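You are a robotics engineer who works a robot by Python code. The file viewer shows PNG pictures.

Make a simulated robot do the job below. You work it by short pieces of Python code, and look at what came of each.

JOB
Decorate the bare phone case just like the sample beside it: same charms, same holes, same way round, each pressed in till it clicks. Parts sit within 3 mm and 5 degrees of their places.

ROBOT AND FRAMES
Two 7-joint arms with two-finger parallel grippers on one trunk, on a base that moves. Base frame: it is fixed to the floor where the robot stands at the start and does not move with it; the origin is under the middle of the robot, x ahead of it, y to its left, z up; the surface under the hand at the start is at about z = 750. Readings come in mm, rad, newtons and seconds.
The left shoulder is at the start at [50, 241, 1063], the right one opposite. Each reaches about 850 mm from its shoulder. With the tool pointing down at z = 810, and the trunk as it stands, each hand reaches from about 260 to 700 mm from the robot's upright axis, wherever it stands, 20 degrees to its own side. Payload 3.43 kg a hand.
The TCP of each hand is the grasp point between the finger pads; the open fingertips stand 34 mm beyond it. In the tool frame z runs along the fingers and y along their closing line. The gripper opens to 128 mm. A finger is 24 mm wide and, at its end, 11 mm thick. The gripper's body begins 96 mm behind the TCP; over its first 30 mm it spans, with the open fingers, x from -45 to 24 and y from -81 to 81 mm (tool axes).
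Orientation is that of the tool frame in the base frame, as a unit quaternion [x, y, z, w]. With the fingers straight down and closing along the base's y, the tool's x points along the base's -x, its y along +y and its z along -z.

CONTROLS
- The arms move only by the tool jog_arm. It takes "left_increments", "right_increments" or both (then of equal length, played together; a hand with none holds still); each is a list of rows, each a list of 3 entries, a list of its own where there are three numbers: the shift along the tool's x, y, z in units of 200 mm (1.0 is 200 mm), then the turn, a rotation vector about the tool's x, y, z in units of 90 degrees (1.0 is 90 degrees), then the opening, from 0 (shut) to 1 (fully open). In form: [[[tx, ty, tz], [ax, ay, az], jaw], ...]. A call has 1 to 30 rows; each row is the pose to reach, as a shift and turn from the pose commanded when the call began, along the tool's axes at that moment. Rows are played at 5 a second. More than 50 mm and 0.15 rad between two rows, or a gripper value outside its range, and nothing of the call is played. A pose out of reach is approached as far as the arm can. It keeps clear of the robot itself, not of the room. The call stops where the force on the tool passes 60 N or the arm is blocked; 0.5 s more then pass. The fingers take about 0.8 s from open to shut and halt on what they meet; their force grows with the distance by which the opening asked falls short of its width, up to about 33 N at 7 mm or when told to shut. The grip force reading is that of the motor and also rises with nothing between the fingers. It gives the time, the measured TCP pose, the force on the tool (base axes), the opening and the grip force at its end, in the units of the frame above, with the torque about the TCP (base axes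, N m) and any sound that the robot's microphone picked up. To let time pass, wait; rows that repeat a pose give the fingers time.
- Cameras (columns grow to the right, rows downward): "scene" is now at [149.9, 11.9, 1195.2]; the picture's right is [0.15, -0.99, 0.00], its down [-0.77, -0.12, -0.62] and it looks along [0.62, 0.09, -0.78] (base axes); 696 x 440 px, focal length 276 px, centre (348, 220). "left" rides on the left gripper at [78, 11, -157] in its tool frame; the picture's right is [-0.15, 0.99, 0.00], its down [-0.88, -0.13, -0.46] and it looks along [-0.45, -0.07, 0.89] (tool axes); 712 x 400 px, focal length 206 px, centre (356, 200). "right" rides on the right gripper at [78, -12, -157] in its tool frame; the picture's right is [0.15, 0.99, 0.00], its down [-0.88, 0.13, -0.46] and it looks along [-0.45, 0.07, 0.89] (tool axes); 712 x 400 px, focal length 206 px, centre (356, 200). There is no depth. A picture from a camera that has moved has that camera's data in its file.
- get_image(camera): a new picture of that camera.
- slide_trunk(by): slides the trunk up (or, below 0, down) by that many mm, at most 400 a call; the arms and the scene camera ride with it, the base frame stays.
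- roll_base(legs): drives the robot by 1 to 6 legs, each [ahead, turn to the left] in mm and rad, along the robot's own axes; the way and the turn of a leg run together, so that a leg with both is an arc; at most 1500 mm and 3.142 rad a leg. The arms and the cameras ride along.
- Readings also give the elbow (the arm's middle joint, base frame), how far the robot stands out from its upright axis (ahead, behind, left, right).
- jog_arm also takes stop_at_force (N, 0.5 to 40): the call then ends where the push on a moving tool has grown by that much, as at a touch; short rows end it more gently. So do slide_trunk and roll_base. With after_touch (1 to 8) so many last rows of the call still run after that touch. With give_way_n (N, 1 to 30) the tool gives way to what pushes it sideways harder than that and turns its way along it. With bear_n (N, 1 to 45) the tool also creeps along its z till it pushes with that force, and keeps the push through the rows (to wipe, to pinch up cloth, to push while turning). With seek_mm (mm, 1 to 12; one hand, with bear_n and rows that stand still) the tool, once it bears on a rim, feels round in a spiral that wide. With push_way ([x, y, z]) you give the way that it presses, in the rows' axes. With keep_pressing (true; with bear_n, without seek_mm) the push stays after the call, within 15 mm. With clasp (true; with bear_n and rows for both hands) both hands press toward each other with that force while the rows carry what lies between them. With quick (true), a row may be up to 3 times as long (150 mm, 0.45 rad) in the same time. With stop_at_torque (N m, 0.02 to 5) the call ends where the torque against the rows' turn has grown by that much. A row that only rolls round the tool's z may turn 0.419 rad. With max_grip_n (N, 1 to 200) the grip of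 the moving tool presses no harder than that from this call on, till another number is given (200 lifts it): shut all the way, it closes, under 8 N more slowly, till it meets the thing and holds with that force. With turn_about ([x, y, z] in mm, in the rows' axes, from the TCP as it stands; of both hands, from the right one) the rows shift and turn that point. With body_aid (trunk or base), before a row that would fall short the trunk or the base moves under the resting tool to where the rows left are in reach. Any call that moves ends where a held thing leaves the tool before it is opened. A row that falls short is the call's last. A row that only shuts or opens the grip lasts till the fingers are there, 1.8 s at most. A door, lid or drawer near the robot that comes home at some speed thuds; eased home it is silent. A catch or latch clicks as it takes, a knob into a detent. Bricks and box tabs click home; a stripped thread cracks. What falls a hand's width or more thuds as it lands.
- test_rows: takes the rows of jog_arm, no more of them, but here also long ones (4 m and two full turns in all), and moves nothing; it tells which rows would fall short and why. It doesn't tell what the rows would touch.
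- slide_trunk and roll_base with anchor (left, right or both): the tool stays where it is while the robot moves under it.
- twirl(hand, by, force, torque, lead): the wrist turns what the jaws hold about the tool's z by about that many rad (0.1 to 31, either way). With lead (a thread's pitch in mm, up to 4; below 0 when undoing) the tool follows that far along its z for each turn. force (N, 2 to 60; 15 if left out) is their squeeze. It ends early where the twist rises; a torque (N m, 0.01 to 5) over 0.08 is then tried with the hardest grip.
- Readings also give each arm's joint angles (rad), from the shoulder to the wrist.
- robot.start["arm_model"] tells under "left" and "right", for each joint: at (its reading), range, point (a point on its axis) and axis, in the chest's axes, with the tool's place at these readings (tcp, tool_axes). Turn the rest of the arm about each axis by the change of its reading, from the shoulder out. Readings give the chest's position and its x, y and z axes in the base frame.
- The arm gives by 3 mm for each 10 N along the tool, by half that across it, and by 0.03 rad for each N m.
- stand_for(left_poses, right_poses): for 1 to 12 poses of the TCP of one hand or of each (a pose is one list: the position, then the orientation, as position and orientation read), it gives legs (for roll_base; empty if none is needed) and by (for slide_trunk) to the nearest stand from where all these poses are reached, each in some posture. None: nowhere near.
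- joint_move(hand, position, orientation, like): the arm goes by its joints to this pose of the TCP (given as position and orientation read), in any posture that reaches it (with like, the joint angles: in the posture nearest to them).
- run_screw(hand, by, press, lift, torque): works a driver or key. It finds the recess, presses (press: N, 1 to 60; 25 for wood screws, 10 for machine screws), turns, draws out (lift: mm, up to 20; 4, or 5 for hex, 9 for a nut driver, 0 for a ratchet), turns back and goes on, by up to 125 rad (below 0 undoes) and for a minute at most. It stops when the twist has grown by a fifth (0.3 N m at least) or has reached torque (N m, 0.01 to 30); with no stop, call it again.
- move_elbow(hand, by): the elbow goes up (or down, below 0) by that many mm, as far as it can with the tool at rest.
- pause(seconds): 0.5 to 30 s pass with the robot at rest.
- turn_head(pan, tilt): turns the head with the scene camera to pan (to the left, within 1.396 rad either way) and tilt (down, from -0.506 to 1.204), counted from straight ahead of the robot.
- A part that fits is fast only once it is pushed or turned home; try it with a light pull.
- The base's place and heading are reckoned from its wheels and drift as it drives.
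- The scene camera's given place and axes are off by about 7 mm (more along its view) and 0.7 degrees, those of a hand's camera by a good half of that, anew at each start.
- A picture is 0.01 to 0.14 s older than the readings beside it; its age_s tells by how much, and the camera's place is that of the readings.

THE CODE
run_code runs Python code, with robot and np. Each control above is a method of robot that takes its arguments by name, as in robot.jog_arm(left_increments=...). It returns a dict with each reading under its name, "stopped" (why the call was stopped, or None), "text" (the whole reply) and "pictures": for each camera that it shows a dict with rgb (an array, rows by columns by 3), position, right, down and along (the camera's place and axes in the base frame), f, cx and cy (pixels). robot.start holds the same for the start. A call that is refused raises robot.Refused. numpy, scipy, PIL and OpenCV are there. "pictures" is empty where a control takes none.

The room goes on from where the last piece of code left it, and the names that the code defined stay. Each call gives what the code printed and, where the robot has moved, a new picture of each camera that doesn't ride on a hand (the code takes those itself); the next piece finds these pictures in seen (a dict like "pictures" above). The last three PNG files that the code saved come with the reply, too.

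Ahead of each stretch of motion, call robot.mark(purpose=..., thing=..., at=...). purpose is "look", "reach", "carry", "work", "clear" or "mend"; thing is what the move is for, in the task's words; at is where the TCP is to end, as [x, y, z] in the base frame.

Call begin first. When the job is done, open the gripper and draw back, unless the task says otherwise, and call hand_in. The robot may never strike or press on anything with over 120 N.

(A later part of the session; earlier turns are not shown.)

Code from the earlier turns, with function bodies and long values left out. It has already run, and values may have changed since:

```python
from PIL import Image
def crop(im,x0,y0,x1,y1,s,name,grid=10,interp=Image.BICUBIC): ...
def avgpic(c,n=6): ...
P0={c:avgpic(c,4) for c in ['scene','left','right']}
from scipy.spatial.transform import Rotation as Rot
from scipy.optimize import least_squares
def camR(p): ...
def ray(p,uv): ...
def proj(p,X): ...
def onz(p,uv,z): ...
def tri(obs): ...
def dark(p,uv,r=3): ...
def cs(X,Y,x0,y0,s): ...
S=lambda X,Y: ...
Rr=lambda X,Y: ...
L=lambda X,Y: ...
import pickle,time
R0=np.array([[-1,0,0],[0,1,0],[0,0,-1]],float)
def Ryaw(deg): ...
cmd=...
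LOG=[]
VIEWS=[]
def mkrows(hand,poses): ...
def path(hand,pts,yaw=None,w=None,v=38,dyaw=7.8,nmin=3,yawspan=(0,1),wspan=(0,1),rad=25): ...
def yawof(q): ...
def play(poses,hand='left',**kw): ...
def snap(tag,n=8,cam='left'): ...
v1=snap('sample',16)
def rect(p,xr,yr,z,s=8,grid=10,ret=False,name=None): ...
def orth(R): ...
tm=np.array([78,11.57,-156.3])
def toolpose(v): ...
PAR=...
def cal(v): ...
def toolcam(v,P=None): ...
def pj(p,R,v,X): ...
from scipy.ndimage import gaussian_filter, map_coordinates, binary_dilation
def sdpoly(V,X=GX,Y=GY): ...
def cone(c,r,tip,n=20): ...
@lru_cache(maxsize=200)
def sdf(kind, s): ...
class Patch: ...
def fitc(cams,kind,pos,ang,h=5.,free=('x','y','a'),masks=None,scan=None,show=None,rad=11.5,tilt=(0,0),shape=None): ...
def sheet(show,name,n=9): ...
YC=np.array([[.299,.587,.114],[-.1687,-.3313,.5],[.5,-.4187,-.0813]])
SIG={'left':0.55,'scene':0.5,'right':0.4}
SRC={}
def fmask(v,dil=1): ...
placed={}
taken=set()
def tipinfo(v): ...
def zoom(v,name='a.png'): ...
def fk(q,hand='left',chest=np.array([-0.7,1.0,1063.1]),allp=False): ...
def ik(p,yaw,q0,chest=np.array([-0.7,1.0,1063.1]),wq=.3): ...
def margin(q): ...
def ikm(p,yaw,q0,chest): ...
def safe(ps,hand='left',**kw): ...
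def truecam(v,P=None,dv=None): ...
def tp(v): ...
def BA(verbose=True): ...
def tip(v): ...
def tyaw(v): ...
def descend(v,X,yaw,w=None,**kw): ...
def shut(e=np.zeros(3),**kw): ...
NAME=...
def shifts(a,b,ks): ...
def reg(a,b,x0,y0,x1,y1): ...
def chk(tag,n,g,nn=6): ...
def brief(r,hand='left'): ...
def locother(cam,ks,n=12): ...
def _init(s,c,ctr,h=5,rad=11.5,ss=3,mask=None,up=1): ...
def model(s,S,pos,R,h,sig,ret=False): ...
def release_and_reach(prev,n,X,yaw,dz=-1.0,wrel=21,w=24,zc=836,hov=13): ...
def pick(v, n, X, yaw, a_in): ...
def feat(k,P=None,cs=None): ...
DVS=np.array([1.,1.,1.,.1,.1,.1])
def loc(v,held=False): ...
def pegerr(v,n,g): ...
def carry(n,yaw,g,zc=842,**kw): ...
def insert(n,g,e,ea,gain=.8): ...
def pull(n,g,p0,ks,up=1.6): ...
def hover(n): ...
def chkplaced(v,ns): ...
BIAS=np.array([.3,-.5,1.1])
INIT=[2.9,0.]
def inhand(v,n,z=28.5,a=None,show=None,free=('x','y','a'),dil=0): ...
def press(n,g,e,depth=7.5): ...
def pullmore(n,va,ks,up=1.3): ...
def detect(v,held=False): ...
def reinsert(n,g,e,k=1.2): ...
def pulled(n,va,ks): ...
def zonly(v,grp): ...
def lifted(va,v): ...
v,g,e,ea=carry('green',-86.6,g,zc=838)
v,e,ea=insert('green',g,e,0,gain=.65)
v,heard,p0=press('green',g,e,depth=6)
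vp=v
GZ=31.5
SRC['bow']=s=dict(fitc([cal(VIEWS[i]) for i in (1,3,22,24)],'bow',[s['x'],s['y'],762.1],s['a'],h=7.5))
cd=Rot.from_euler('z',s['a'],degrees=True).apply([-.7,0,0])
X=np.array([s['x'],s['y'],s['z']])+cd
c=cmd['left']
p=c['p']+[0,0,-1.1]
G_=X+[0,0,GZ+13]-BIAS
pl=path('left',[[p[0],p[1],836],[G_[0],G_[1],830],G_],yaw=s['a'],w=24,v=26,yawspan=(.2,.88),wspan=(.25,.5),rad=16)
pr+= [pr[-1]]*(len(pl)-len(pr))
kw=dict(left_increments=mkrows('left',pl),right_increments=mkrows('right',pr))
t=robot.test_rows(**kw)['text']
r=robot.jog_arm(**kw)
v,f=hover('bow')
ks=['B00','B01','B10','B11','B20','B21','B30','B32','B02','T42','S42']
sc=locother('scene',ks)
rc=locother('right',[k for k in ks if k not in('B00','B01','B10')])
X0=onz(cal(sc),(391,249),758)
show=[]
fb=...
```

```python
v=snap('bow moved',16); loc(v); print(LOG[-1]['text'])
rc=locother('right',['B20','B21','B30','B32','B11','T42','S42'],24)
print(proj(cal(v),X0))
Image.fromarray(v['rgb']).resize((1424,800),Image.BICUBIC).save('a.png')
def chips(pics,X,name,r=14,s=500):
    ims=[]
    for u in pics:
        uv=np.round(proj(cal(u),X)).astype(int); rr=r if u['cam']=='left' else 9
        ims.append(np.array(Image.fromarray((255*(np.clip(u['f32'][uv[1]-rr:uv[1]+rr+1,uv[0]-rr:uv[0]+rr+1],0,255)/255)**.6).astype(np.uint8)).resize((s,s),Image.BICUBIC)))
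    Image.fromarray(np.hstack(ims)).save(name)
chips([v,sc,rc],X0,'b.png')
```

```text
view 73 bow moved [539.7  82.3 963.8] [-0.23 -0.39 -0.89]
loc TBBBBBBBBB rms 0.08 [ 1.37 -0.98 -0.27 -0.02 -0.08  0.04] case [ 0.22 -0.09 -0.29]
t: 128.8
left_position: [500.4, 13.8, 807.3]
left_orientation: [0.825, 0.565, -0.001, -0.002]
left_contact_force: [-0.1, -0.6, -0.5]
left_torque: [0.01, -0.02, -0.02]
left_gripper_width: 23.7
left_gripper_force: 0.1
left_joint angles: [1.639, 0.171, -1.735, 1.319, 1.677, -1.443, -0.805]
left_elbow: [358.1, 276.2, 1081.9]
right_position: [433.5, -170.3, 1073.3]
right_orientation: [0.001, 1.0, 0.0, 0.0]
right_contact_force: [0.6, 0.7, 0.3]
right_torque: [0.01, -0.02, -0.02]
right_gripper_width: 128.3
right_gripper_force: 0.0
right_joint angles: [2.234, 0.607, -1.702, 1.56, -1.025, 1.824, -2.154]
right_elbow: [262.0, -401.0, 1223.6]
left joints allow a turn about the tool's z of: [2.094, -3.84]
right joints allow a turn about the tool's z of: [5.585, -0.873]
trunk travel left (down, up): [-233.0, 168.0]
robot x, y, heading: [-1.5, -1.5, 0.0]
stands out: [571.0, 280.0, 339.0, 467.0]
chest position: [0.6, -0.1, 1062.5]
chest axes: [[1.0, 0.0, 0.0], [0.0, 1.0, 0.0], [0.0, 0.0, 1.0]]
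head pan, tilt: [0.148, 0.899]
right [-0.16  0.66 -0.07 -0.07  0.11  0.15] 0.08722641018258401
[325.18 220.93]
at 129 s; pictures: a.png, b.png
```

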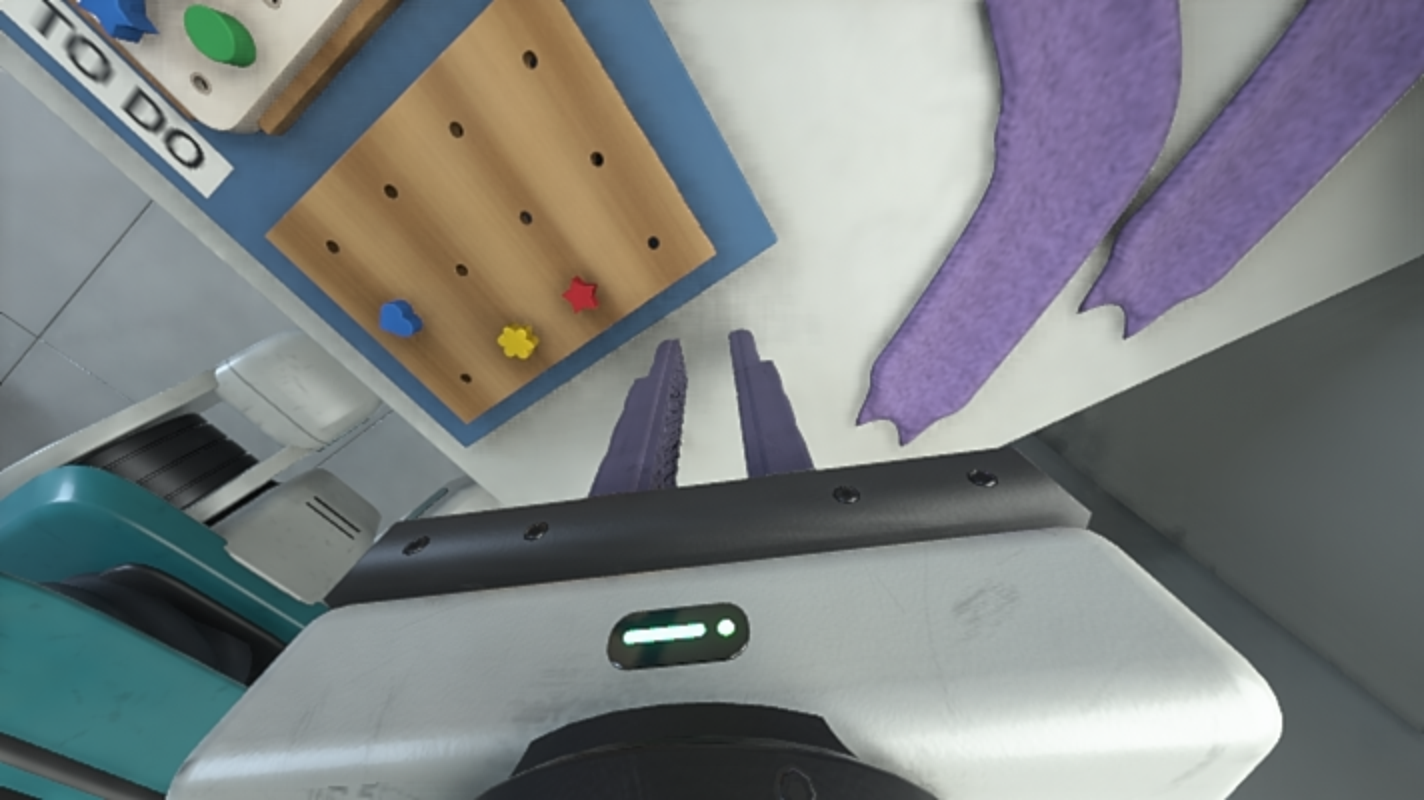

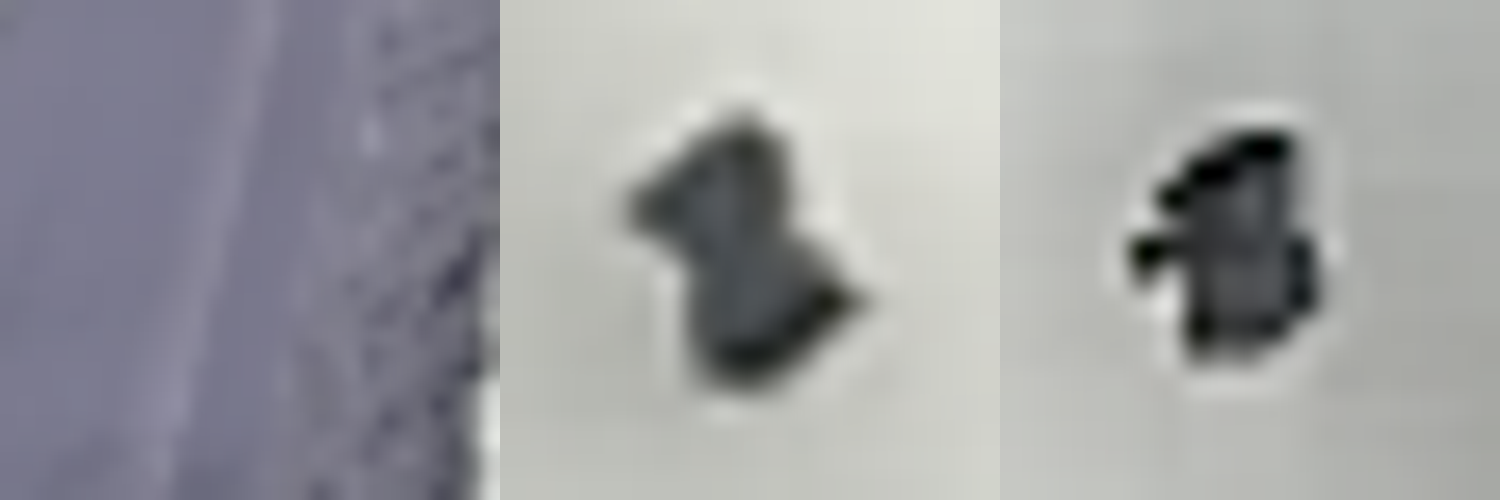

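```python
ZT=747.9
BOW=dict(a=5.94,b=7.77,c=2.8,h=7.8,L=14.2,r=1.7)
def prisms(B=BOW):
    out=[]
    def pr(V,z0,z1):
        V=np.array(V,float); c=V.mean(0); N=[];D=[]
        for p,q in zip(V,np.roll(V,-1,0)):
            n=np.array([q[1]-p[1],p[0]-q[0]]); n/=np.linalg.norm(n)
            if n@(p-c)<0: n=-n
            N.append([*n,0]); D.append(n@p)
        return np.array(N+[[0,0,1],[0,0,-1]]),np.array(D+[z1,-z0])
    for s in(1,-1): out.append(pr([[B['c'],0],[B['a'],s*B['b']],[-B['a'],s*B['b']],[-B['c'],0]],-B['h'],0))
    a=np.arange(8)*np.pi/4; out.append(pr(np.c_[np.cos(a),np.sin(a)]*B['r']*1.04,-B['L'],-B['h']))
    return out
def verts(B=BOW):
    a=np.arange(16)*np.pi/8
    return np.array([[sx*B['a'],sy*B['b'],z] for sx in(1,-1) for sy in(1,-1) for z in(0,-B['h'])]+list(np.c_[np.cos(a)*B['r'],np.sin(a)*B['r'],0*a-B['L']]))
def model3(s,pos,R,sig,B=BOW,ret=False):
    o=(s.o-pos)@R; D=s.D@R; best=np.full(D.shape[:2],np.inf); nrm=np.zeros(D.shape)
    for N,d in prisms(B):
        den=D@N.T; t=(d-N@o)/np.where(np.abs(den)<1e-9,1e-9,den)
        ti=np.where(den<0,t,-np.inf); k=ti.argmax(-1); t0=ti.max(-1); t1=np.where(den>0,t,np.inf).min(-1)
        hit=(t0<t1)&(t0<best); best=np.where(hit,t0,best); nrm=np.where(hit[...,None],N[k]@R.T,nrm)
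    A0=np.isfinite(best).astype(float)
    sharp={'left':0,'scene':.5,'right':.7}[s.c['cam']]
    def dn(a): return s.dn(a,sig)*(1+sharp)-sharp*s.dn(a,np.hypot(sig,1.))
    A=dn(A0); bg=1-A; Bs=np.stack([A,dn(nrm[...,0]),dn(nrm[...,1]),dn(nrm[...,2]),bg,bg*s.xx,bg*s.yy,bg*s.xx*s.yy,bg*s.xx**2,bg*s.yy**2],-1)
    Y=(s.img@YC[0])[s.m]; Bm=Bs[s.m]; reg=np.diag([1e-6,.3,.3,.3,1e-6,.01,.01,.3,.3,.3]); c=np.linalg.solve(Bm.T@Bm+reg,Bm.T@Y)
    return Bs@c if ret else np.r_[Bm@c-Y,np.sqrt(np.diag(reg))*c]
def bowpose(x,rest=True,B=BOW):   # x: head centre x,y,(z), yaw, tilt about long axis, tilt about short axis
    R=Rot.from_euler('ZYX',x[3:6],degrees=True).as_matrix(); c=np.array(x[:3],float); V=(verts(B)+[0,0,B['h']/2])@R.T
    if rest: c[2]=ZT-V[:,2].min()+x[2]
    return c+R@[0,0,B['h']/2],R
def fit3(cams,masks,x0,free,rest=True,ss=7,show=None,n=30,B=BOW):
    x0=np.array(x0,float); pos,R=bowpose(x0,rest,B); ctr=pos-R[:,2]*5
    pts=[Patch(c,ctr+[0,0,5],10,13,ss,mask=m) for c,m in zip(cams,masks)]; sc_=np.array([1,1,1,6,6,6.])[free]
    def X(u):
        x=x0.copy(); x[free]+=(u-100)*sc_; return x
    def f(u): return np.concatenate([model3(p,*bowpose(X(u),rest,B),SIG[p.c['cam']],B) for p in pts])
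    s=least_squares(f,np.full(len(free),100.),diff_step=2e-3,jac='3-point',max_nfev=n,x_scale=.01,loss='soft_l1',f_scale=15)
    if show is not None:
        for p in pts:
            m=model3(p,*bowpose(X(s.x),rest,B),SIG[p.c['cam']],B,True); I=p.img@YC[0]; a=np.vstack([I,np.where(p.m,m,0),np.where(p.m,128+2*(I-m),0)])
            show.append(np.array(Image.fromarray(np.clip(a,0,255).astype(np.uint8)).convert('RGB').resize((300,900),Image.BICUBIC)))
    return X(s.x),float(np.sqrt((s.fun**2).mean()))
t0=time.time(); res=[]
for yaw in range(-180,180,45):
    for ty,tx in[(0,0),(55,0),(90,0),(0,45),(0,90)]:
        res.append(fit3([cal(sc),cal(rc)],[None,None],[443,-23,0,yaw,ty,tx],[0,1,3,4,5],ss=5,n=12))
res.sort(key=lambda t:t[1])
for x,e_ in res[:10]: print(x,round(e_,2))
show=[]; xb,e_=fit3([cal(sc),cal(rc)],[None,None],res[0][0],[0,1,2,3,4,5],ss=9,show=show); print(xb,e_,bowpose(xb),time.time()-t0); sheet(show,'a.png')
```

```text
[441.94 -22.62   0.   -65.42 -47.59   5.26] 9.61
[442.1  -22.61   0.   116.56  48.65  -0.65] 9.62
[442.05 -22.61   0.   -63.28 -48.47   0.54] 9.62
[442.06 -22.61   0.   116.65  47.97  -0.96] 9.72
[442.11 -22.61   0.   118.8   48.68   2.14] 9.93
[442.01 -22.7    0.   -69.05 -46.16   9.7 ] 10.86
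[442.08 -22.5    0.   132.2    0.16 142.35] 23.5
[440.89 -22.54   0.   -56.01  -1.44  19.69] 23.7
[440.8  -22.59   0.   124.44   1.37 -17.95] 23.72
[441.6  -23.08   0.   -46.93  39.9   15.34] 23.73
[442.18 -22.58  -0.61 -64.35 -46.43   3.32] 9.128112200040277 (array([440.75, -20.14, 758.29]), array([[ 0.3 ,  0.88, -0.37],
       [-0.62,  0.47,  0.63],
       [ 0.72,  0.04,  0.69]])) 57.70899295806885
at 129 s; pictures: a.png
```

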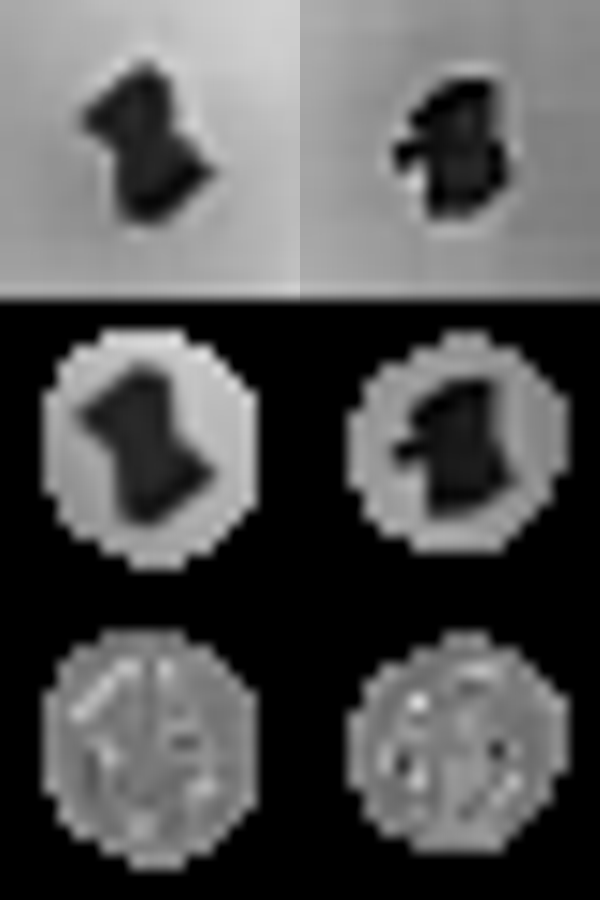

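```python
from scipy.spatial.transform import Slerp
def Rtilt(yaw,tilt): return Rot.from_euler('ZY',[yaw,tilt],degrees=True).as_matrix()@R0
def curR(): 
    c=cmd['left']; return c['R'] if 'R' in c else Ryaw(c['yaw'])
def rowsR(poses):
    c=cmd['left']; R=curR()
    return [[(R.T@(np.asarray(p)-c['p'])/200).tolist(),(Rot.from_matrix(R.T@Q).as_rotvec()/(np.pi/2)).tolist(),float(w/128)] for p,Q,w in poses]
def playR(poses,test=True,**kw):
    rows=rowsR(poses)
    if test:
        t=robot.test_rows(left_increments=rows)['text']
        if not t.startswith('every row'): raise RuntimeError(t)
    r=robot.jog_arm(left_increments=rows,**kw); LOG.append(r); p,Q,w=poses[-1]
    cmd['left']=dict(p=np.array(p,float),R=Q,yaw=Rot.from_matrix(Q@R0.T).as_euler('ZYX',degrees=True)[0],w=w); brief(r); return r
def pathR(pts,Q,w=None,v=20,dang=6.5,span=(0,1),**kw):
    c=cmd['left']; R=curR(); ang=np.degrees(Rot.from_matrix(R.T@Q).magnitude())+1e-6
    ps=path('left',pts,yaw=c['yaw']+ang,w=w,v=v,dyaw=dang,yawspan=span,**kw); sl=Slerp([0,1],Rot.from_matrix([R,Q]))
    return [(p,sl(np.clip((y-c['yaw'])/ang,0,1)).as_matrix(),w_) for p,y,w_ in ps]
xb=np.array([442.1,-22.6,-.3,-63.5,-49,0]); pb,Rb=bowpose(xb); Qg=Rb@R0
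pre=pb+Rb@[4.0,0,31.7+16]; grasp=pb+Rb@[4.0,0,31.7]; print(pb,pre,grasp)
ps=pathR([(cmd['left']['p']+pre)/2+[0,0,22],pre],Qg,rad=60)
print(len(ps),robot.test_rows(left_increments=rowsR(ps+[(grasp,Qg,24)]))['text'])
fm=fmask(v,1); tc=toolcam(v); Vb=verts()@Rb.T+pb; q=np.array(LOG[-1]['left_joint angles'])
for p,Q,w in ps+[(grasp,Qg,24)]:
    uv=np.round(proj(tc,(Vb-p)@Q)).astype(int); tips=np.array([[sx*12-.7,sy*23,36.6] for sx in(1,-1) for sy in(1,-1)])@Q.T+p
    body=np.array([[x,y,-93] for x in(-45,24) for y in(-81,81)])@Q.T+p
    q=least_squares(lambda z:np.r_[fk(z)[0]-p,300*Rot.from_matrix(fk(z)[1]@Q.T).as_rotvec(),.3*(z-q)],q).x
    print(p,'hidden',fm[uv[:,1],uv[:,0]].sum(),'tip z',tips[:,2].min().round(1),'body z',body[:,2].min().round(),'cam',p+Q@(tm+PAR['Lt']),q)
```

```text
[440.79 -19.97 758.2 ] [425.89   9.9  792.51] [431.28  -0.9  782.01]
12 every row is in reach
[498.25  14.44 806.15] hidden 24 tip z 769.0 body z 898.0 cam [534.87  86.05 966.13] [ 1.63  0.2  -1.73  1.36  1.67 -1.41 -0.77]
[493.61  14.15 808.1 ] hidden 24 tip z 769.7 body z 895.0 cam [524.23 100.26 962.07] [ 1.62  0.27 -1.71  1.43  1.67 -1.35 -0.69]
[486.08  13.67 811.25] hidden 24 tip z 771.9 body z 893.0 cam [509.22 114.27 957.57] [ 1.61  0.34 -1.69  1.52  1.66 -1.29 -0.6 ]
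[477.85  13.16 814.51] hidden 24 tip z 774.6 body z 892.0 cam [492.53 126.95 951.98] [ 1.59  0.41 -1.67  1.62  1.64 -1.22 -0.5 ]
[469.14  12.61 815.93] hidden 24 tip z 775.8 body z 888.0 cam [474.48 138.18 943.48] [ 1.57  0.48 -1.66  1.71  1.61 -1.14 -0.4 ]
[460.38  12.06 814.94] hidden 23 tip z 775.0 body z 882.0 cam [455.6  147.81 931.62] [ 1.55  0.55 -1.65  1.8   1.56 -1.05 -0.3 ]
[452.15  11.55 811.75] hidden 19 tip z 772.4 body z 874.0 cam [436.61 155.77 916.73] [ 1.51  0.61 -1.64  1.88  1.49 -0.96 -0.19]
[444.7   11.08 806.99] hidden 2 tip z 768.7 body z 864.0 cam [417.88 161.96 899.61] [ 1.46  0.67 -1.64  1.96  1.4  -0.88 -0.07]
[437.68  10.64 801.6 ] hidden 1 tip z 764.6 body z 854.0 cam [399.22 166.29 881.33] [ 1.4   0.72 -1.64  2.03  1.28 -0.8   0.06]
[431.21  10.24 796.61] hidden 0 tip z 761.4 body z 845.0 cam [380.87 168.69 863.1 ] [ 1.32  0.77 -1.62  2.09  1.13 -0.73  0.2 ]
[427.22   9.99 793.54] hidden 0 tip z 760.2 body z 838.0 cam [365.74 169.27 847.49] [ 1.23  0.81 -1.58  2.13  0.98 -0.68  0.33]
[425.89   9.9  792.51] hidden 0 tip z 760.0 body z 835.0 cam [360.27 169.05 841.78] [ 1.19  0.82 -1.57  2.14  0.92 -0.66  0.38]
[431.28  -0.9  782.01] hidden 0 tip z 749.5 body z 825.0 cam [365.66 158.25 831.28] [ 1.17  0.77 -1.57  2.1   0.89 -0.66  0.39]
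at 129 s; pictures: scene
```

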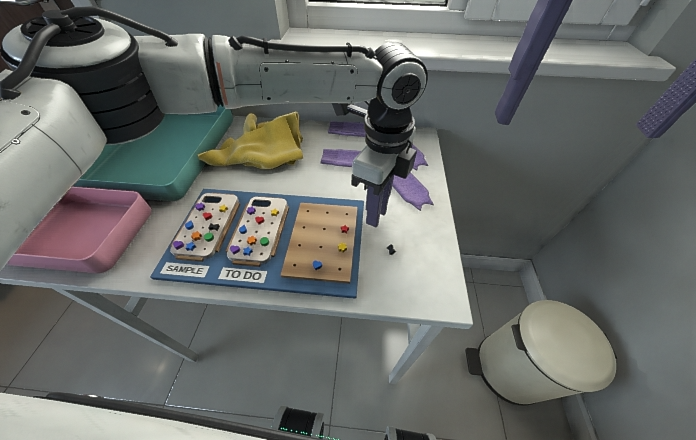

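```python
robot.mark(purpose='reach',thing=NAME['bow'],at=[float(x) for x in grasp])
pre=pb+Rb@[4.3,0,31.7+19]-BIAS
ps=pathR([(cmd['left']['p']+pre)/2+[0,0,22],pre],Qg,rad=60,w=26,dang=6)
r=playR(ps); print(r['left_joint angles'],r['left_elbow'])
v=snap('bow pre',16); loc(v); print(tp(v)[0],Rot.from_matrix(tp(v)[1]@R0.T).as_euler('ZYX',degrees=True),pre)
zoom(v); Image.fromarray(v['rgb']).resize((1424,800),Image.BICUBIC).save('b.png')
```

```text
t 131.7 pos [425.7  12.7 794.9] F [1.0, 0.3, -0.4] meanF None T [0.03, 0.04, 0.03] w 27.0 gf 0.0 stopped None
[1.237, 0.838, -1.6, 2.159, 0.932, -0.642, 0.393] [260.1, 456.9, 990.1]
view 74 bow pre [360.3 169.6 839.4] [ 0.37 -0.9  -0.24]
no holes
[425.34  12.97 795.99] [-63.7  -49.1    0.17] [424.67  12.25 793.61]
at 132 s; pictures: scene, a.png, b.png
```

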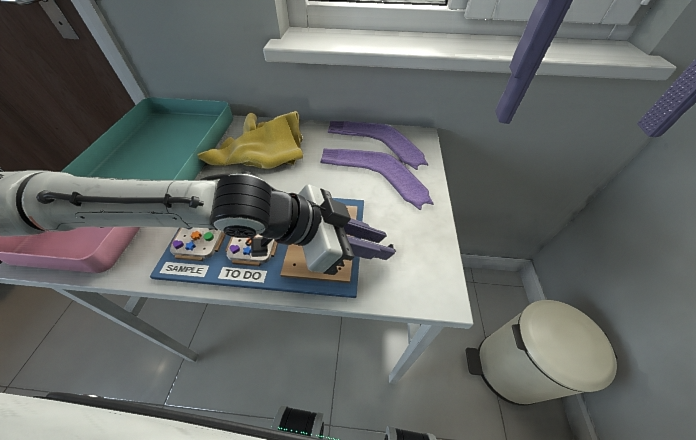

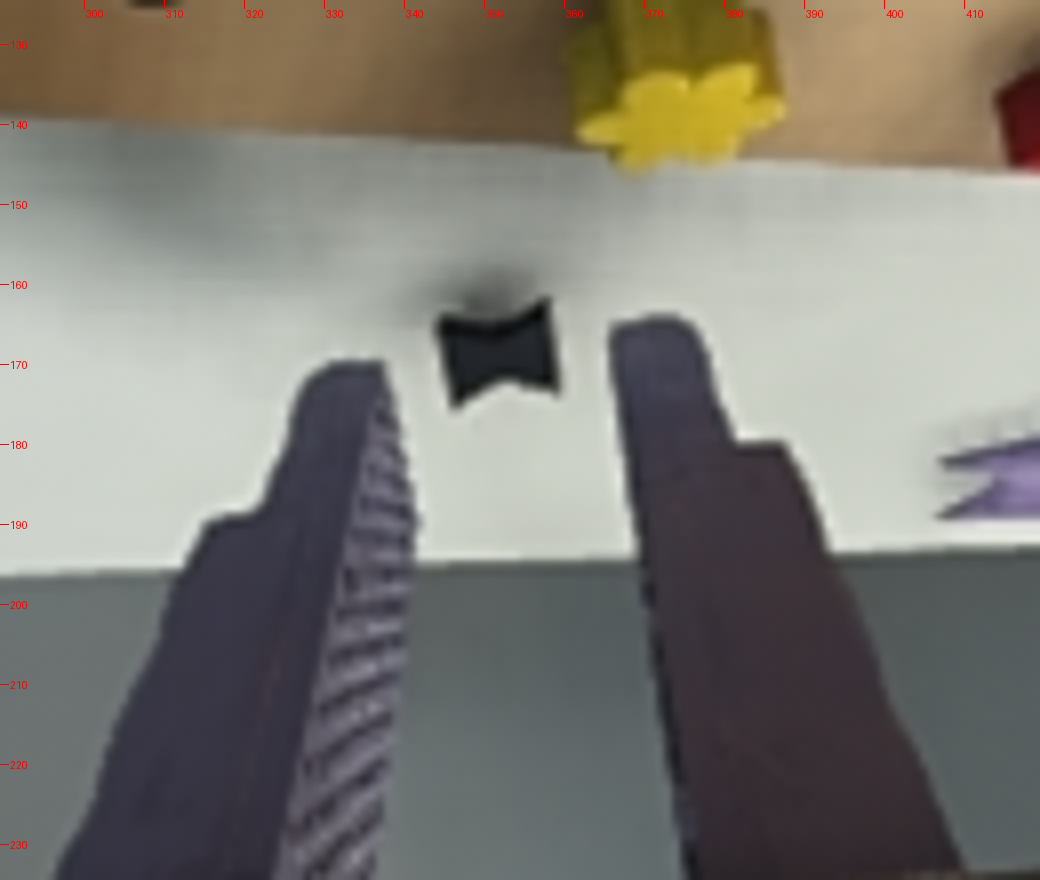

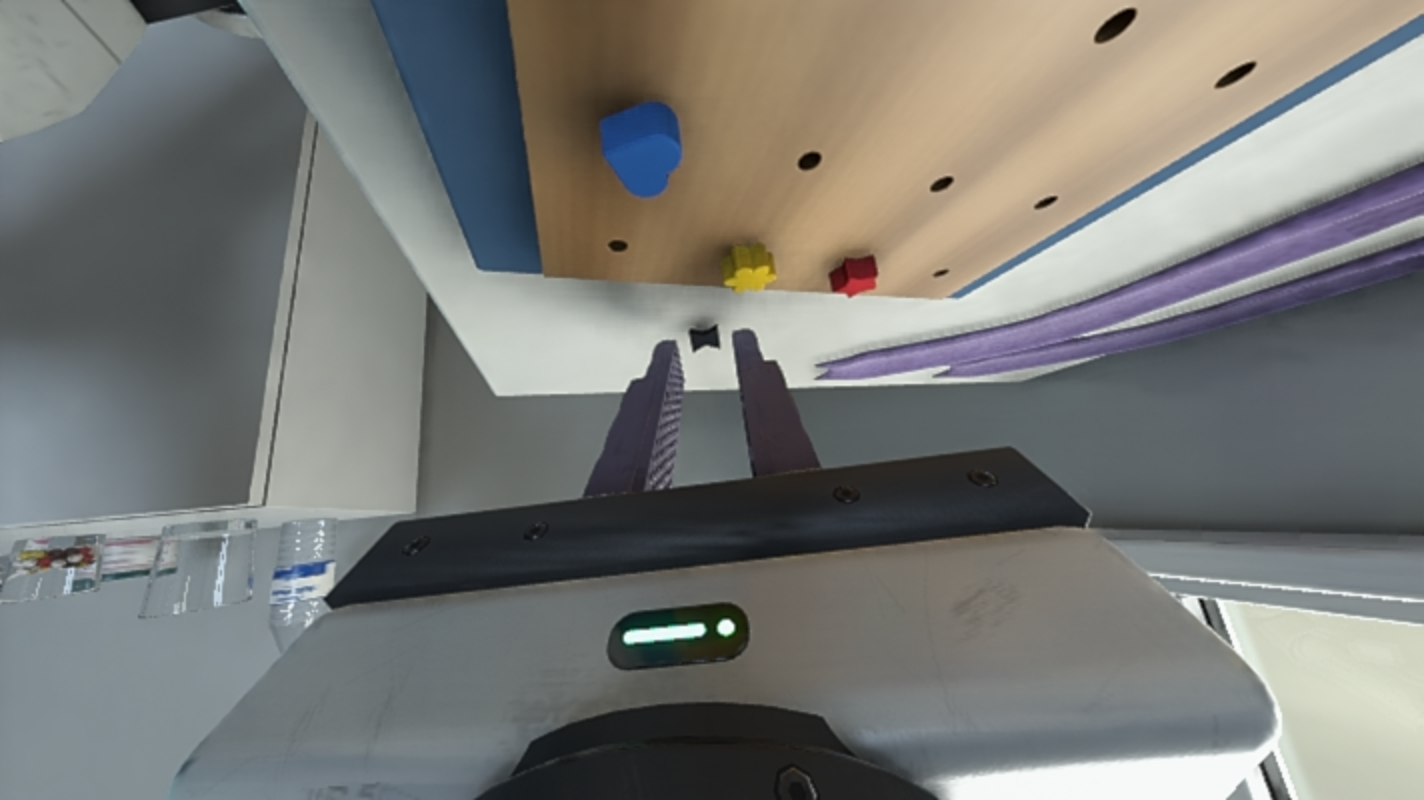

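```python
from scipy.ndimage import label
def bigdark(v,uv,r=16):
    g=v['f32'].mean(2); x0,y0=max(0,int(uv[0])-r),max(0,int(uv[1])-r); w=g[y0:int(uv[1])+r+1,x0:int(uv[0])+r+1]
    yy,xx=np.mgrid[y0:y0+w.shape[0],x0:x0+w.shape[1]]; near=(xx-uv[0])**2+(yy-uv[1])**2<36
    k=np.unravel_index(np.where(near,w,999).argmin(),w.shape); bg=np.median(w); lo_=w[k]
    lab,_=label(w<(bg+lo_)/2); core=lab==lab[k]; m=binary_dilation(core,iterations=2); bg=np.median(w[binary_dilation(core,iterations=4)&~m]); lo_=np.percentile(w[core],40)
    a=np.clip(((bg-w)/(bg-lo_)-.15)/.6,0,1)*m; return np.array([(a*xx).sum(),(a*yy).sum()])/a.sum()
def locB(v,ks=('B32','B21','B11','B01','B02','B10','B00')):
    v['dv']=np.zeros(6); v['skip']=True; c_=cal(v); ks=[k for k in ks if 14<proj(c_,feat(k))[1]<200 and proj(c_,feat(k))[0]<690]
    X=np.array([feat(k) for k in ks])
    for it in range(2):
        U=np.array([bigdark(v,u) for u in proj(cal(v),X)])
        s=least_squares(lambda d:np.r_[((pj(*truecam(v,PAR,d),v,X)-U)/.15).ravel(),d/DVS/1.5],v['dv'],loss='soft_l1',f_scale=2); v['dv']=s.x
    print('locB',ks,np.sqrt((s.fun[:-6]**2).mean())*.15,v['dv'],'tool',tp(v)[0],Rot.from_matrix(tp(v)[1]@R0.T).as_euler('ZYX',degrees=True),'cmd',cmd['left']['p'])
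locB(v); vB=v
print('table corner z',tri([(cal(v),np.array([247.3,197.2])),(cal(v1),np.array([9.5,130.5])),(cal(P0['right']),np.array([319.7,68.3])),(cal(P0['scene']),np.array([472,324]))]))
print('head thickness',fitc([cal(v)],'heart',feat('B31')+[0,0,8],-20,h=8,free=('x','y','a','h'),scan=[-40,-20,0],rad=10.5))
show=[]; xb2,e_=fit3([cal(v),cal(sc),cal(rc)],[fmask(v,2),None,None],xb,[0,1,2,3,4,5],ss=9,show=show,n=20); print(xb2,e_,bowpose(xb2)); sheet(show,'a.png')
```

```text
locB ['B32', 'B21', 'B11', 'B01', 'B02', 'B00'] 0.035666179069222884 [-0.31  0.68 -1.65 -0.08 -0.02  0.09] tool [425.02  13.65 794.33] [-63.58 -49.18   0.13] cmd [424.67  12.25 793.61]
table corner z (array([ 326.68, -160.65,  747.07]), [array([0.5, 0. ]), array([-0.2, -0.2]), array([ 0.2, -0. ]), array([0.3, 0.2])])
head thickness {'x': 378.43, 'y': 103.76, 'z': 773.77, 'a': -7.45, 'h': 8.43, 'tx': 0.0, 'ty': 0.0, 'sig': 0.0, 's0': 2.78, 's1': 3.5, 's2': 4.77, 's3': 7.43, 'rms': 3.56}
[442.17 -22.59  -0.82 -63.54 -47.52  -0.15] 11.549133388833237 (array([440.9 , -20.01, 757.93]), array([[ 0.3 ,  0.9 , -0.33],
       [-0.6 ,  0.44,  0.66],
       [ 0.74, -0.  ,  0.68]]))
at 132 s; pictures: a.png
```

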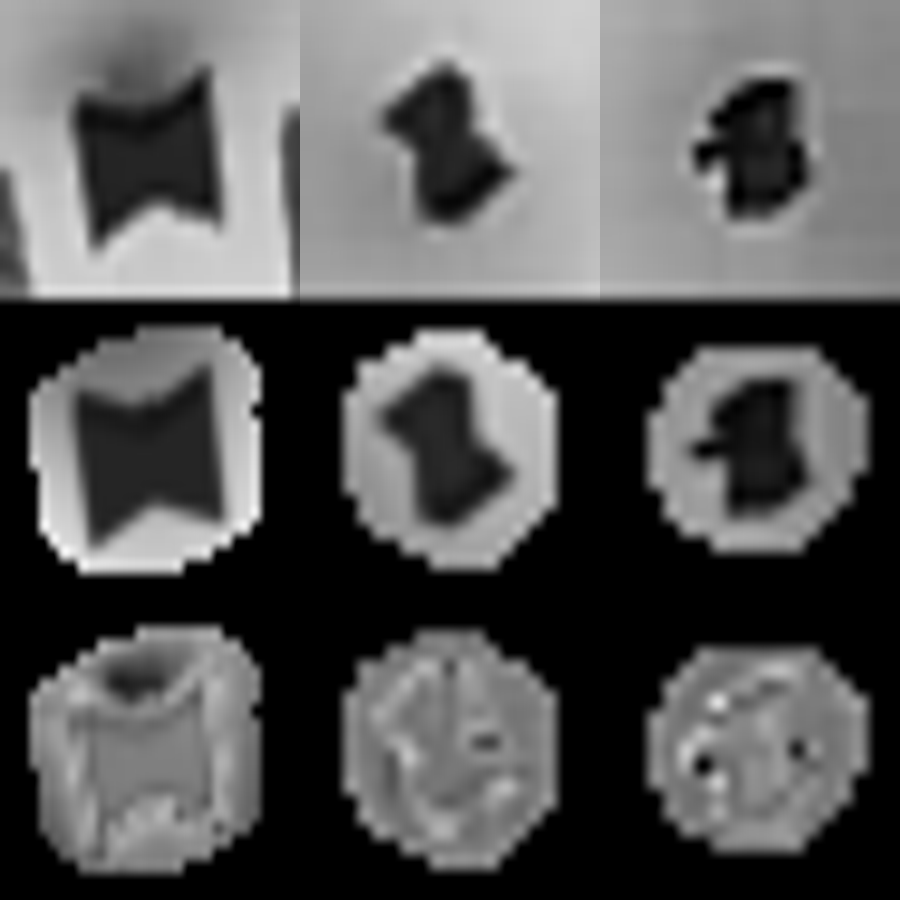

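```python
pb=np.array([440.85,-19.95,757.9]); p_,R_=tp(v); Q=curR()
T=pb+R_@R0.T@[4.3,0,31.6]; d=T-p_; dl=R_.T@d; print('delta in tool',dl)
c=cmd['left']
r=playR(pathR([c['p']+Q@[dl[0],dl[1],dl[2]*.4],c['p']+Q@dl],Q,v=4,w=24),stop_at_force=4)
v=snap('bow down',12); locB(v); p_,R_=tp(v); print('err in tool',R_.T@(p_-T),'low corner z',(p_+R_@[11.3,0,36.6])[2])
INIT[:]=[-4.3,0]; zin=(R_.T@(pb-p_)); print(zin, inhand(v,'bow',z=zin[2],a=0)); zoom(v)
```

```text
delta in tool [-1.   -0.9  20.31]
t 133.5 pos [432.   -2.8 781.8] F [0.5, -1.1, 0.2] meanF None T [0.0, 0.0, -0.02] w 23.7 gf 0.0 stopped None
view 75 bow down [368.1 155.1 826.4] [ 0.37 -0.9  -0.24]
locB ['B32', 'B21', 'B11', 'B01', 'B02'] 0.031988041030245766 [-1.32  0.37 -2.12  0.02 -0.1   0.06] tool [431.61  -1.3  781.05] [-63.71 -49.18   0.19] cmd [431.    -2.46 781.04]
err in tool [0.39 0.09 0.72] low corner z 748.569578767999
[ 3.91 -0.08 30.88] {'x': -3.94, 'y': -0.16, 'z': -30.88, 'a': 0.63, 'h': 7.3, 'tx': 0.0, 'ty': 0.0, 'sig': 0.0, 's0': 5.94, 's1': 7.77, 's2': 2.8, 'rms': 8.18}
at 134 s; pictures: scene, a.png
```

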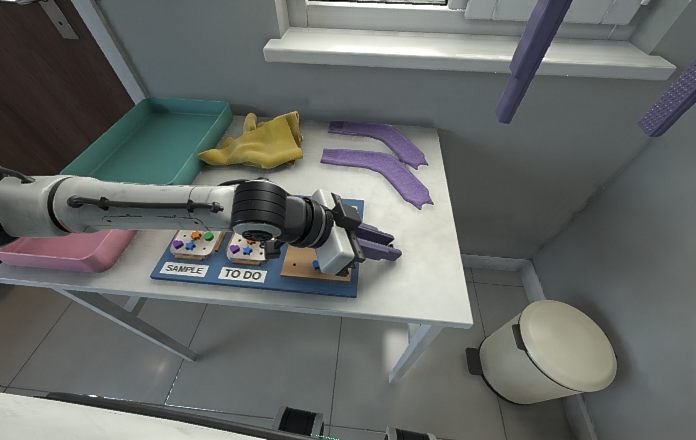

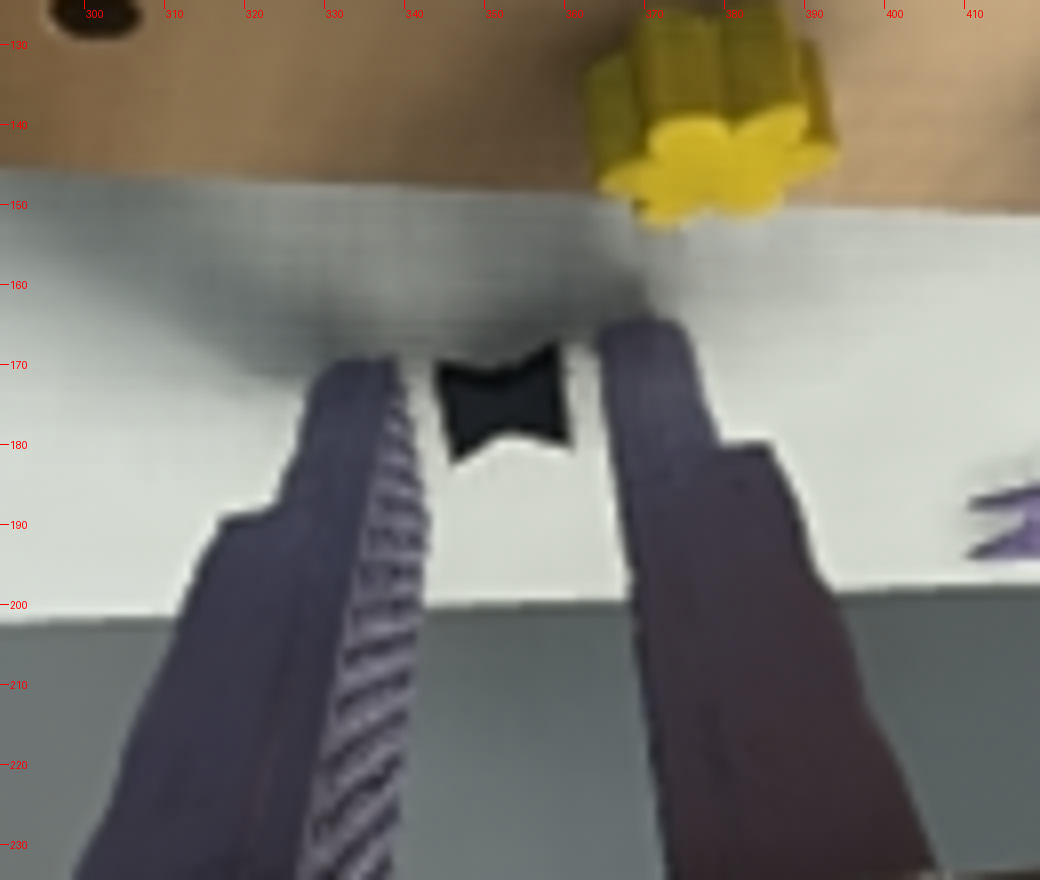

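```python
c=cmd['left']; r=playR([(c['p'],curR(),0)],test=False)
v=snap('bow grip',12); locB(v); g=inhand(v,'bow',z=30.9,a=0); print(g); zoom(v,'c.png')
assert 13.5<r['left_gripper_width']<16.5 and abs(g['x']+3.94)<1
H=feat('T22'); yaw=3.3; G_=H-Rot.from_euler('z',yaw,degrees=True).apply([g['x'],0,0])-BIAS; zs=H[2]+7.85+30.9; c=cmd['left']
ps=pathR([[c['p'][0],c['p'][1]+8,846],[G_[0],G_[1],846],[G_[0],G_[1],zs+11-BIAS[2]]],Ryaw(yaw),v=22,dang=6.5,span=(.1,.85),rad=24)
print(len(ps),np.array([(p+Q@[4,0,45])[1:] for p,Q,w in ps]).T)
robot.mark(purpose='carry',thing=NAME['bow'],at=[float(G_[0]),float(G_[1]),float(zs)])
r=playR(ps); cmd['left'].pop('R'); taken.add('bow'); print(cmd['left'],r['left_joint angles'])
v=snap('bow over',12); loc(v,True); tipinfo(v); show=[]
g0=g; g=inhand(v,'bow',z=30.9,a=0,show=show); print(g); e,ea=pegerr(v,'bow',g); zoom(v); sheet(show,'b.png'); chkplaced(v,['green','oflow','bstar','pheart','drop'])
```

```text
t 134.3 pos [432.   -2.8 781.8] F [-0.7, 1.2, -0.5] meanF [-0.1, 0.0, 0.26] T [-0.02, 0.01, -0.05] w 15.2 gf 33.0 stopped None
view 76 bow grip [368.1 155.1 826.4] [ 0.37 -0.9  -0.24]
locB ['B32', 'B21', 'B11', 'B01', 'B02'] 0.03252447580264245 [-1.3   0.35 -2.19  0.02 -0.11  0.09] tool [431.64  -1.31 781.  ] [-63.69 -49.19   0.21] cmd [431.    -2.46 781.04]
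{'x': -3.68, 'y': -0.04, 'z': -30.9, 'a': -0.09, 'h': 7.3, 'tx': 0.0, 'ty': 0.0, 'sig': 0.0, 's0': 5.94, 's1': 7.77, 's2': 2.8, 'rms': 6.79}
19 [[-30.22 -29.37 -27.12 -22.96 -15.29   3.17  24.91  46.64  68.32  89.89 111.34 132.64 153.76 174.67 195.13 209.73 211.57 211.57 211.57]
 [750.78 757.62 768.37 782.71 799.2  807.25 806.3  804.96 803.78 802.79 801.99 801.4  801.03 800.87 800.44 793.77 782.62 775.72 773.43]]
t 138.4 pos [436.8 212.9 819.4] F [0.4, -0.2, 1.0] meanF None T [-0.01, -0.01, 0.01] w 15.1 gf 33.0 stopped None
{'p': array([436.22, 211.8 , 818.43]), 'yaw': np.float64(3.300000000000016), 'w': np.float64(0.0)} [1.531, 0.853, -1.541, 1.901, 1.543, -1.578, 1.103]
view 77 bow over [358.9 219.7 974.8] [ 0.46 -0.04 -0.89]
loc TTTSSSSSSBBBBBBBB rms 0.05 [-0.5  -0.83  0.46  0.15 -0.11 -0.06] case [ 0.35 -0.19 -0.02]
tool [437.1  211.84 819.05] tip [436.83 211.87 785.05] ypr [ 3.25 -0.17  0.16] cmd [436.22 211.8  818.43] 3.300000000000016 read [436.8 212.9 819.4]
{'x': -3.53, 'y': 0.29, 'z': -30.9, 'a': -1.16, 'h': 7.3, 'tx': 0.0, 'ty': 0.0, 'sig': 0.0, 's0': 5.94, 's1': 7.77, 's2': 2.8, 'rms': 9.02}
peg err [0.6  1.04] to seat 10.51 ang err -1.42
green off [0.16 0.07] ang -5.39 rms 2.5
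oflow off [-0.06 -0.15] ang -0.69 rms 4.6
bstar off [0.08 0.16] ang 0.32 rms 2.73
pheart off [0.03 0.11] ang 0.34 rms 2.62
drop off [0.18 0.05] ang -0.78 rms 3.98
at 138 s; pictures: scene, c.png, a.png, b.png
```

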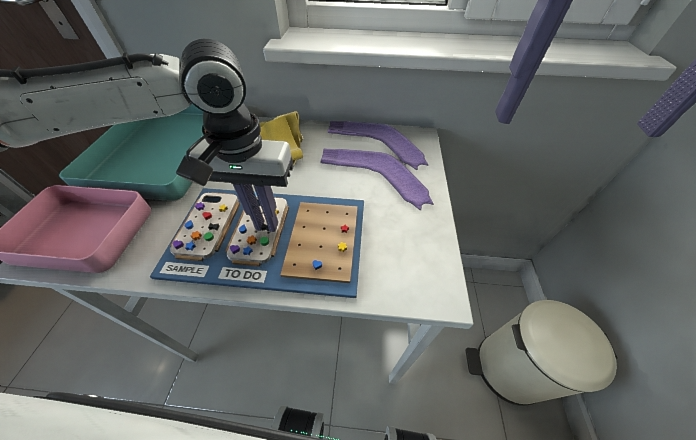

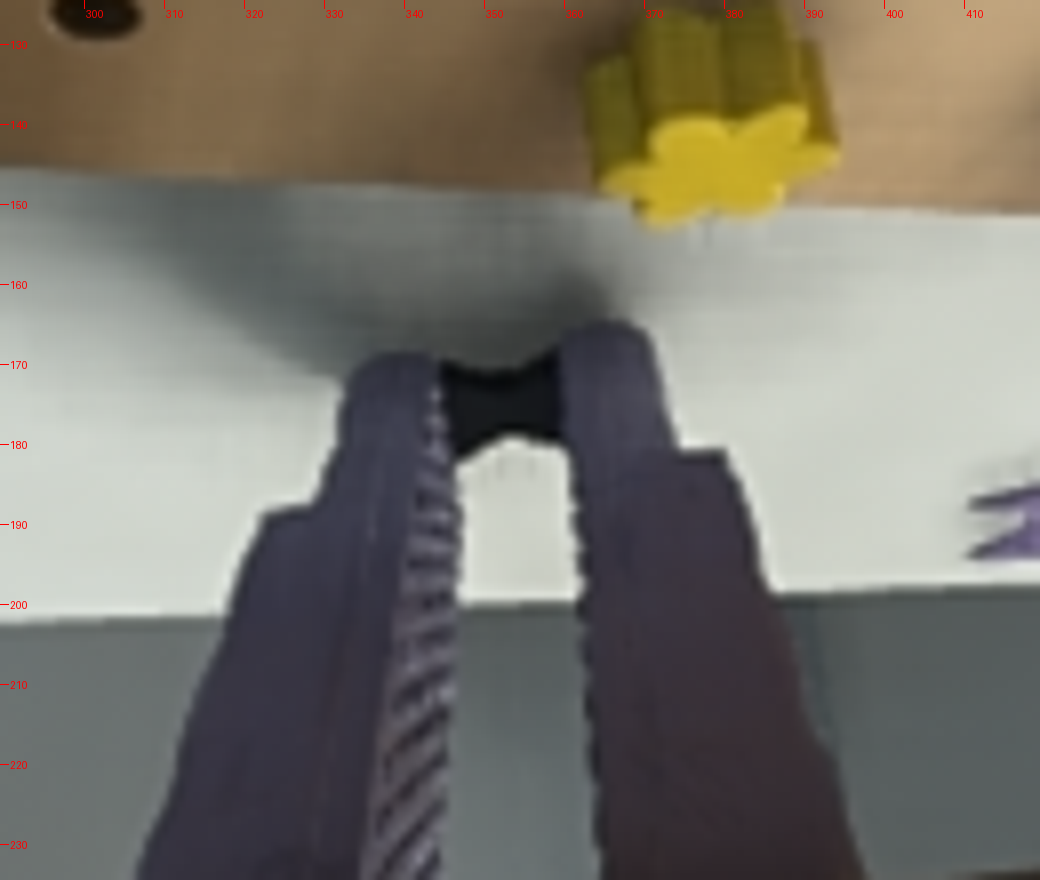

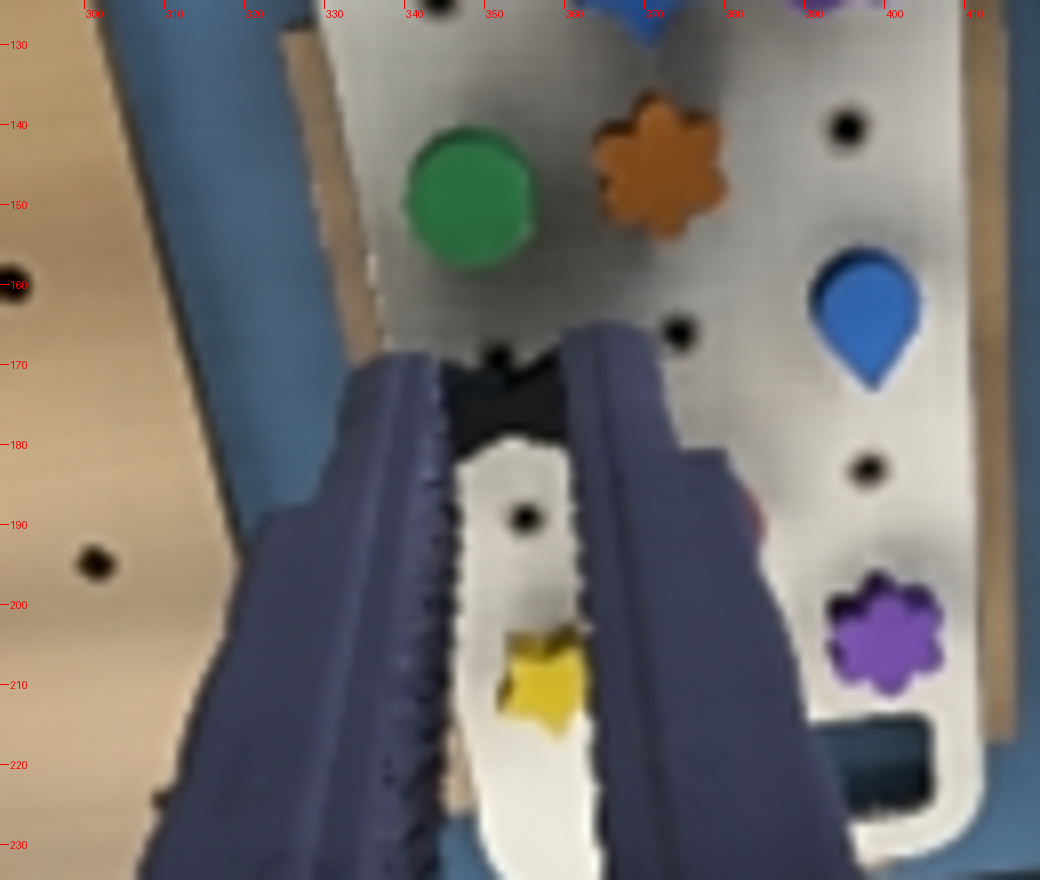

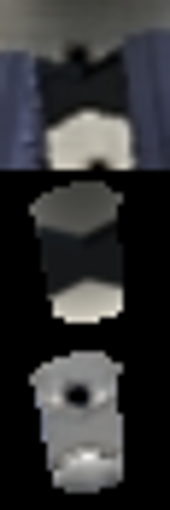

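```python
g.update(x=-3.8,y=0.,a=0.); e,ea=pegerr(v,'bow',g)
v,e,ea=insert('bow',g,e,ea,gain=.7)
v,heard,p0=press('bow',g,e,depth=7.5); vp=v
if heard: v=pull('bow',g,p0,['T12','T30','T10','S12','S21','B10','B20'],up=1.8); a,b=lifted(vp,v)
```

```text
peg err [0.34 0.73] to seat 10.51 ang err -0.26
t 140.0 pos [435.6 211.8 809.2] F [-0.1, 0.0, 0.8] meanF None T [-0.01, 0.04, -0.01] w 15.1 gf 33.3 stopped None
   cmd {'p': array([435.98, 211.29, 808.31]), 'yaw': 3.458150611480467, 'w': 0.0}
view 78 bow in [357.6 219.  967.5] [ 0.46 -0.04 -0.89]
loc TTTTSSSSSSBBBBBBBB rms 0.07 [-0.51 -0.74 -1.3   0.05 -0.01 -0.  ] case [ 0.28 -0.1  -0.12]
tool [436.07 211.29 810.12] tip [435.8  211.3  776.12] ypr [ 3.24 -0.17  0.11] cmd [435.98 211.29 808.31] 3.458150611480467 read [435.6 211.8 809.2]
peg err [-0.57  0.07] to seat 1.58 ang err -0.17
t 141.4 pos [434.9 212.2 808. ] F [-2.0, 1.5, 17.9] meanF None T [0.09, 0.24, -0.06] w 15.1 gf 33.1 stopped None
   >> heard: snap
   cmd {'p': array([435.83, 211.26, 799.56]), 'yaw': 3.458150611480467, 'w': 0.0}
view 79 bow press [358.8 219.8 965.5] [ 0.46 -0.04 -0.89]
loc TTTTSSSSSSBBBBBBBB rms 0.06 [-1.59 -1.92 -0.66  0.03 -0.04  0.06] case [ 0.4  -0.12 -0.11]
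tool [436.14 211.01 808.73] tip [435.88 211.06 774.73] ypr [ 3.19 -0.19  0.19] cmd [435.83 211.26 799.56] 3.458150611480467 read [434.9 212.2 808. ]
peg err [-0.62 -0.14] to seat 0.19 ang err -0.23
SNAP True
t 142.5 pos [435.8 211.4 809.2] F [-2.0, -0.3, -1.4] meanF None T [-0.02, 0.12, -0.03] w 15.1 gf 33.5 stopped None
   cmd {'p': array([436.21, 211.26, 808.86]), 'yaw': 3.458150611480467, 'w': 0.0}
view 80 bow pull [358.8 219.2 965.5] [ 0.45 -0.04 -0.89]
loc TTTTSSSSSSBBBBBBBB rms 0.05 [-0.5  -0.57  0.29  0.12 -0.05  0.03] case [ 0.59 -0.14 -0.02]
T12 [0.02 0.04]; T30 [-0.04 -0.07]; T10 [-0.06 -0.13]; S12 [-0.07 -0.02]; S21 [-0.05 -0.07]; B10 [ 0.2  -0.31]; B20 [ 0.2  -0.42]; 
hand rose against the table 0.6 against the case 0.31
at 143 s; pictures: scene, a.png
```

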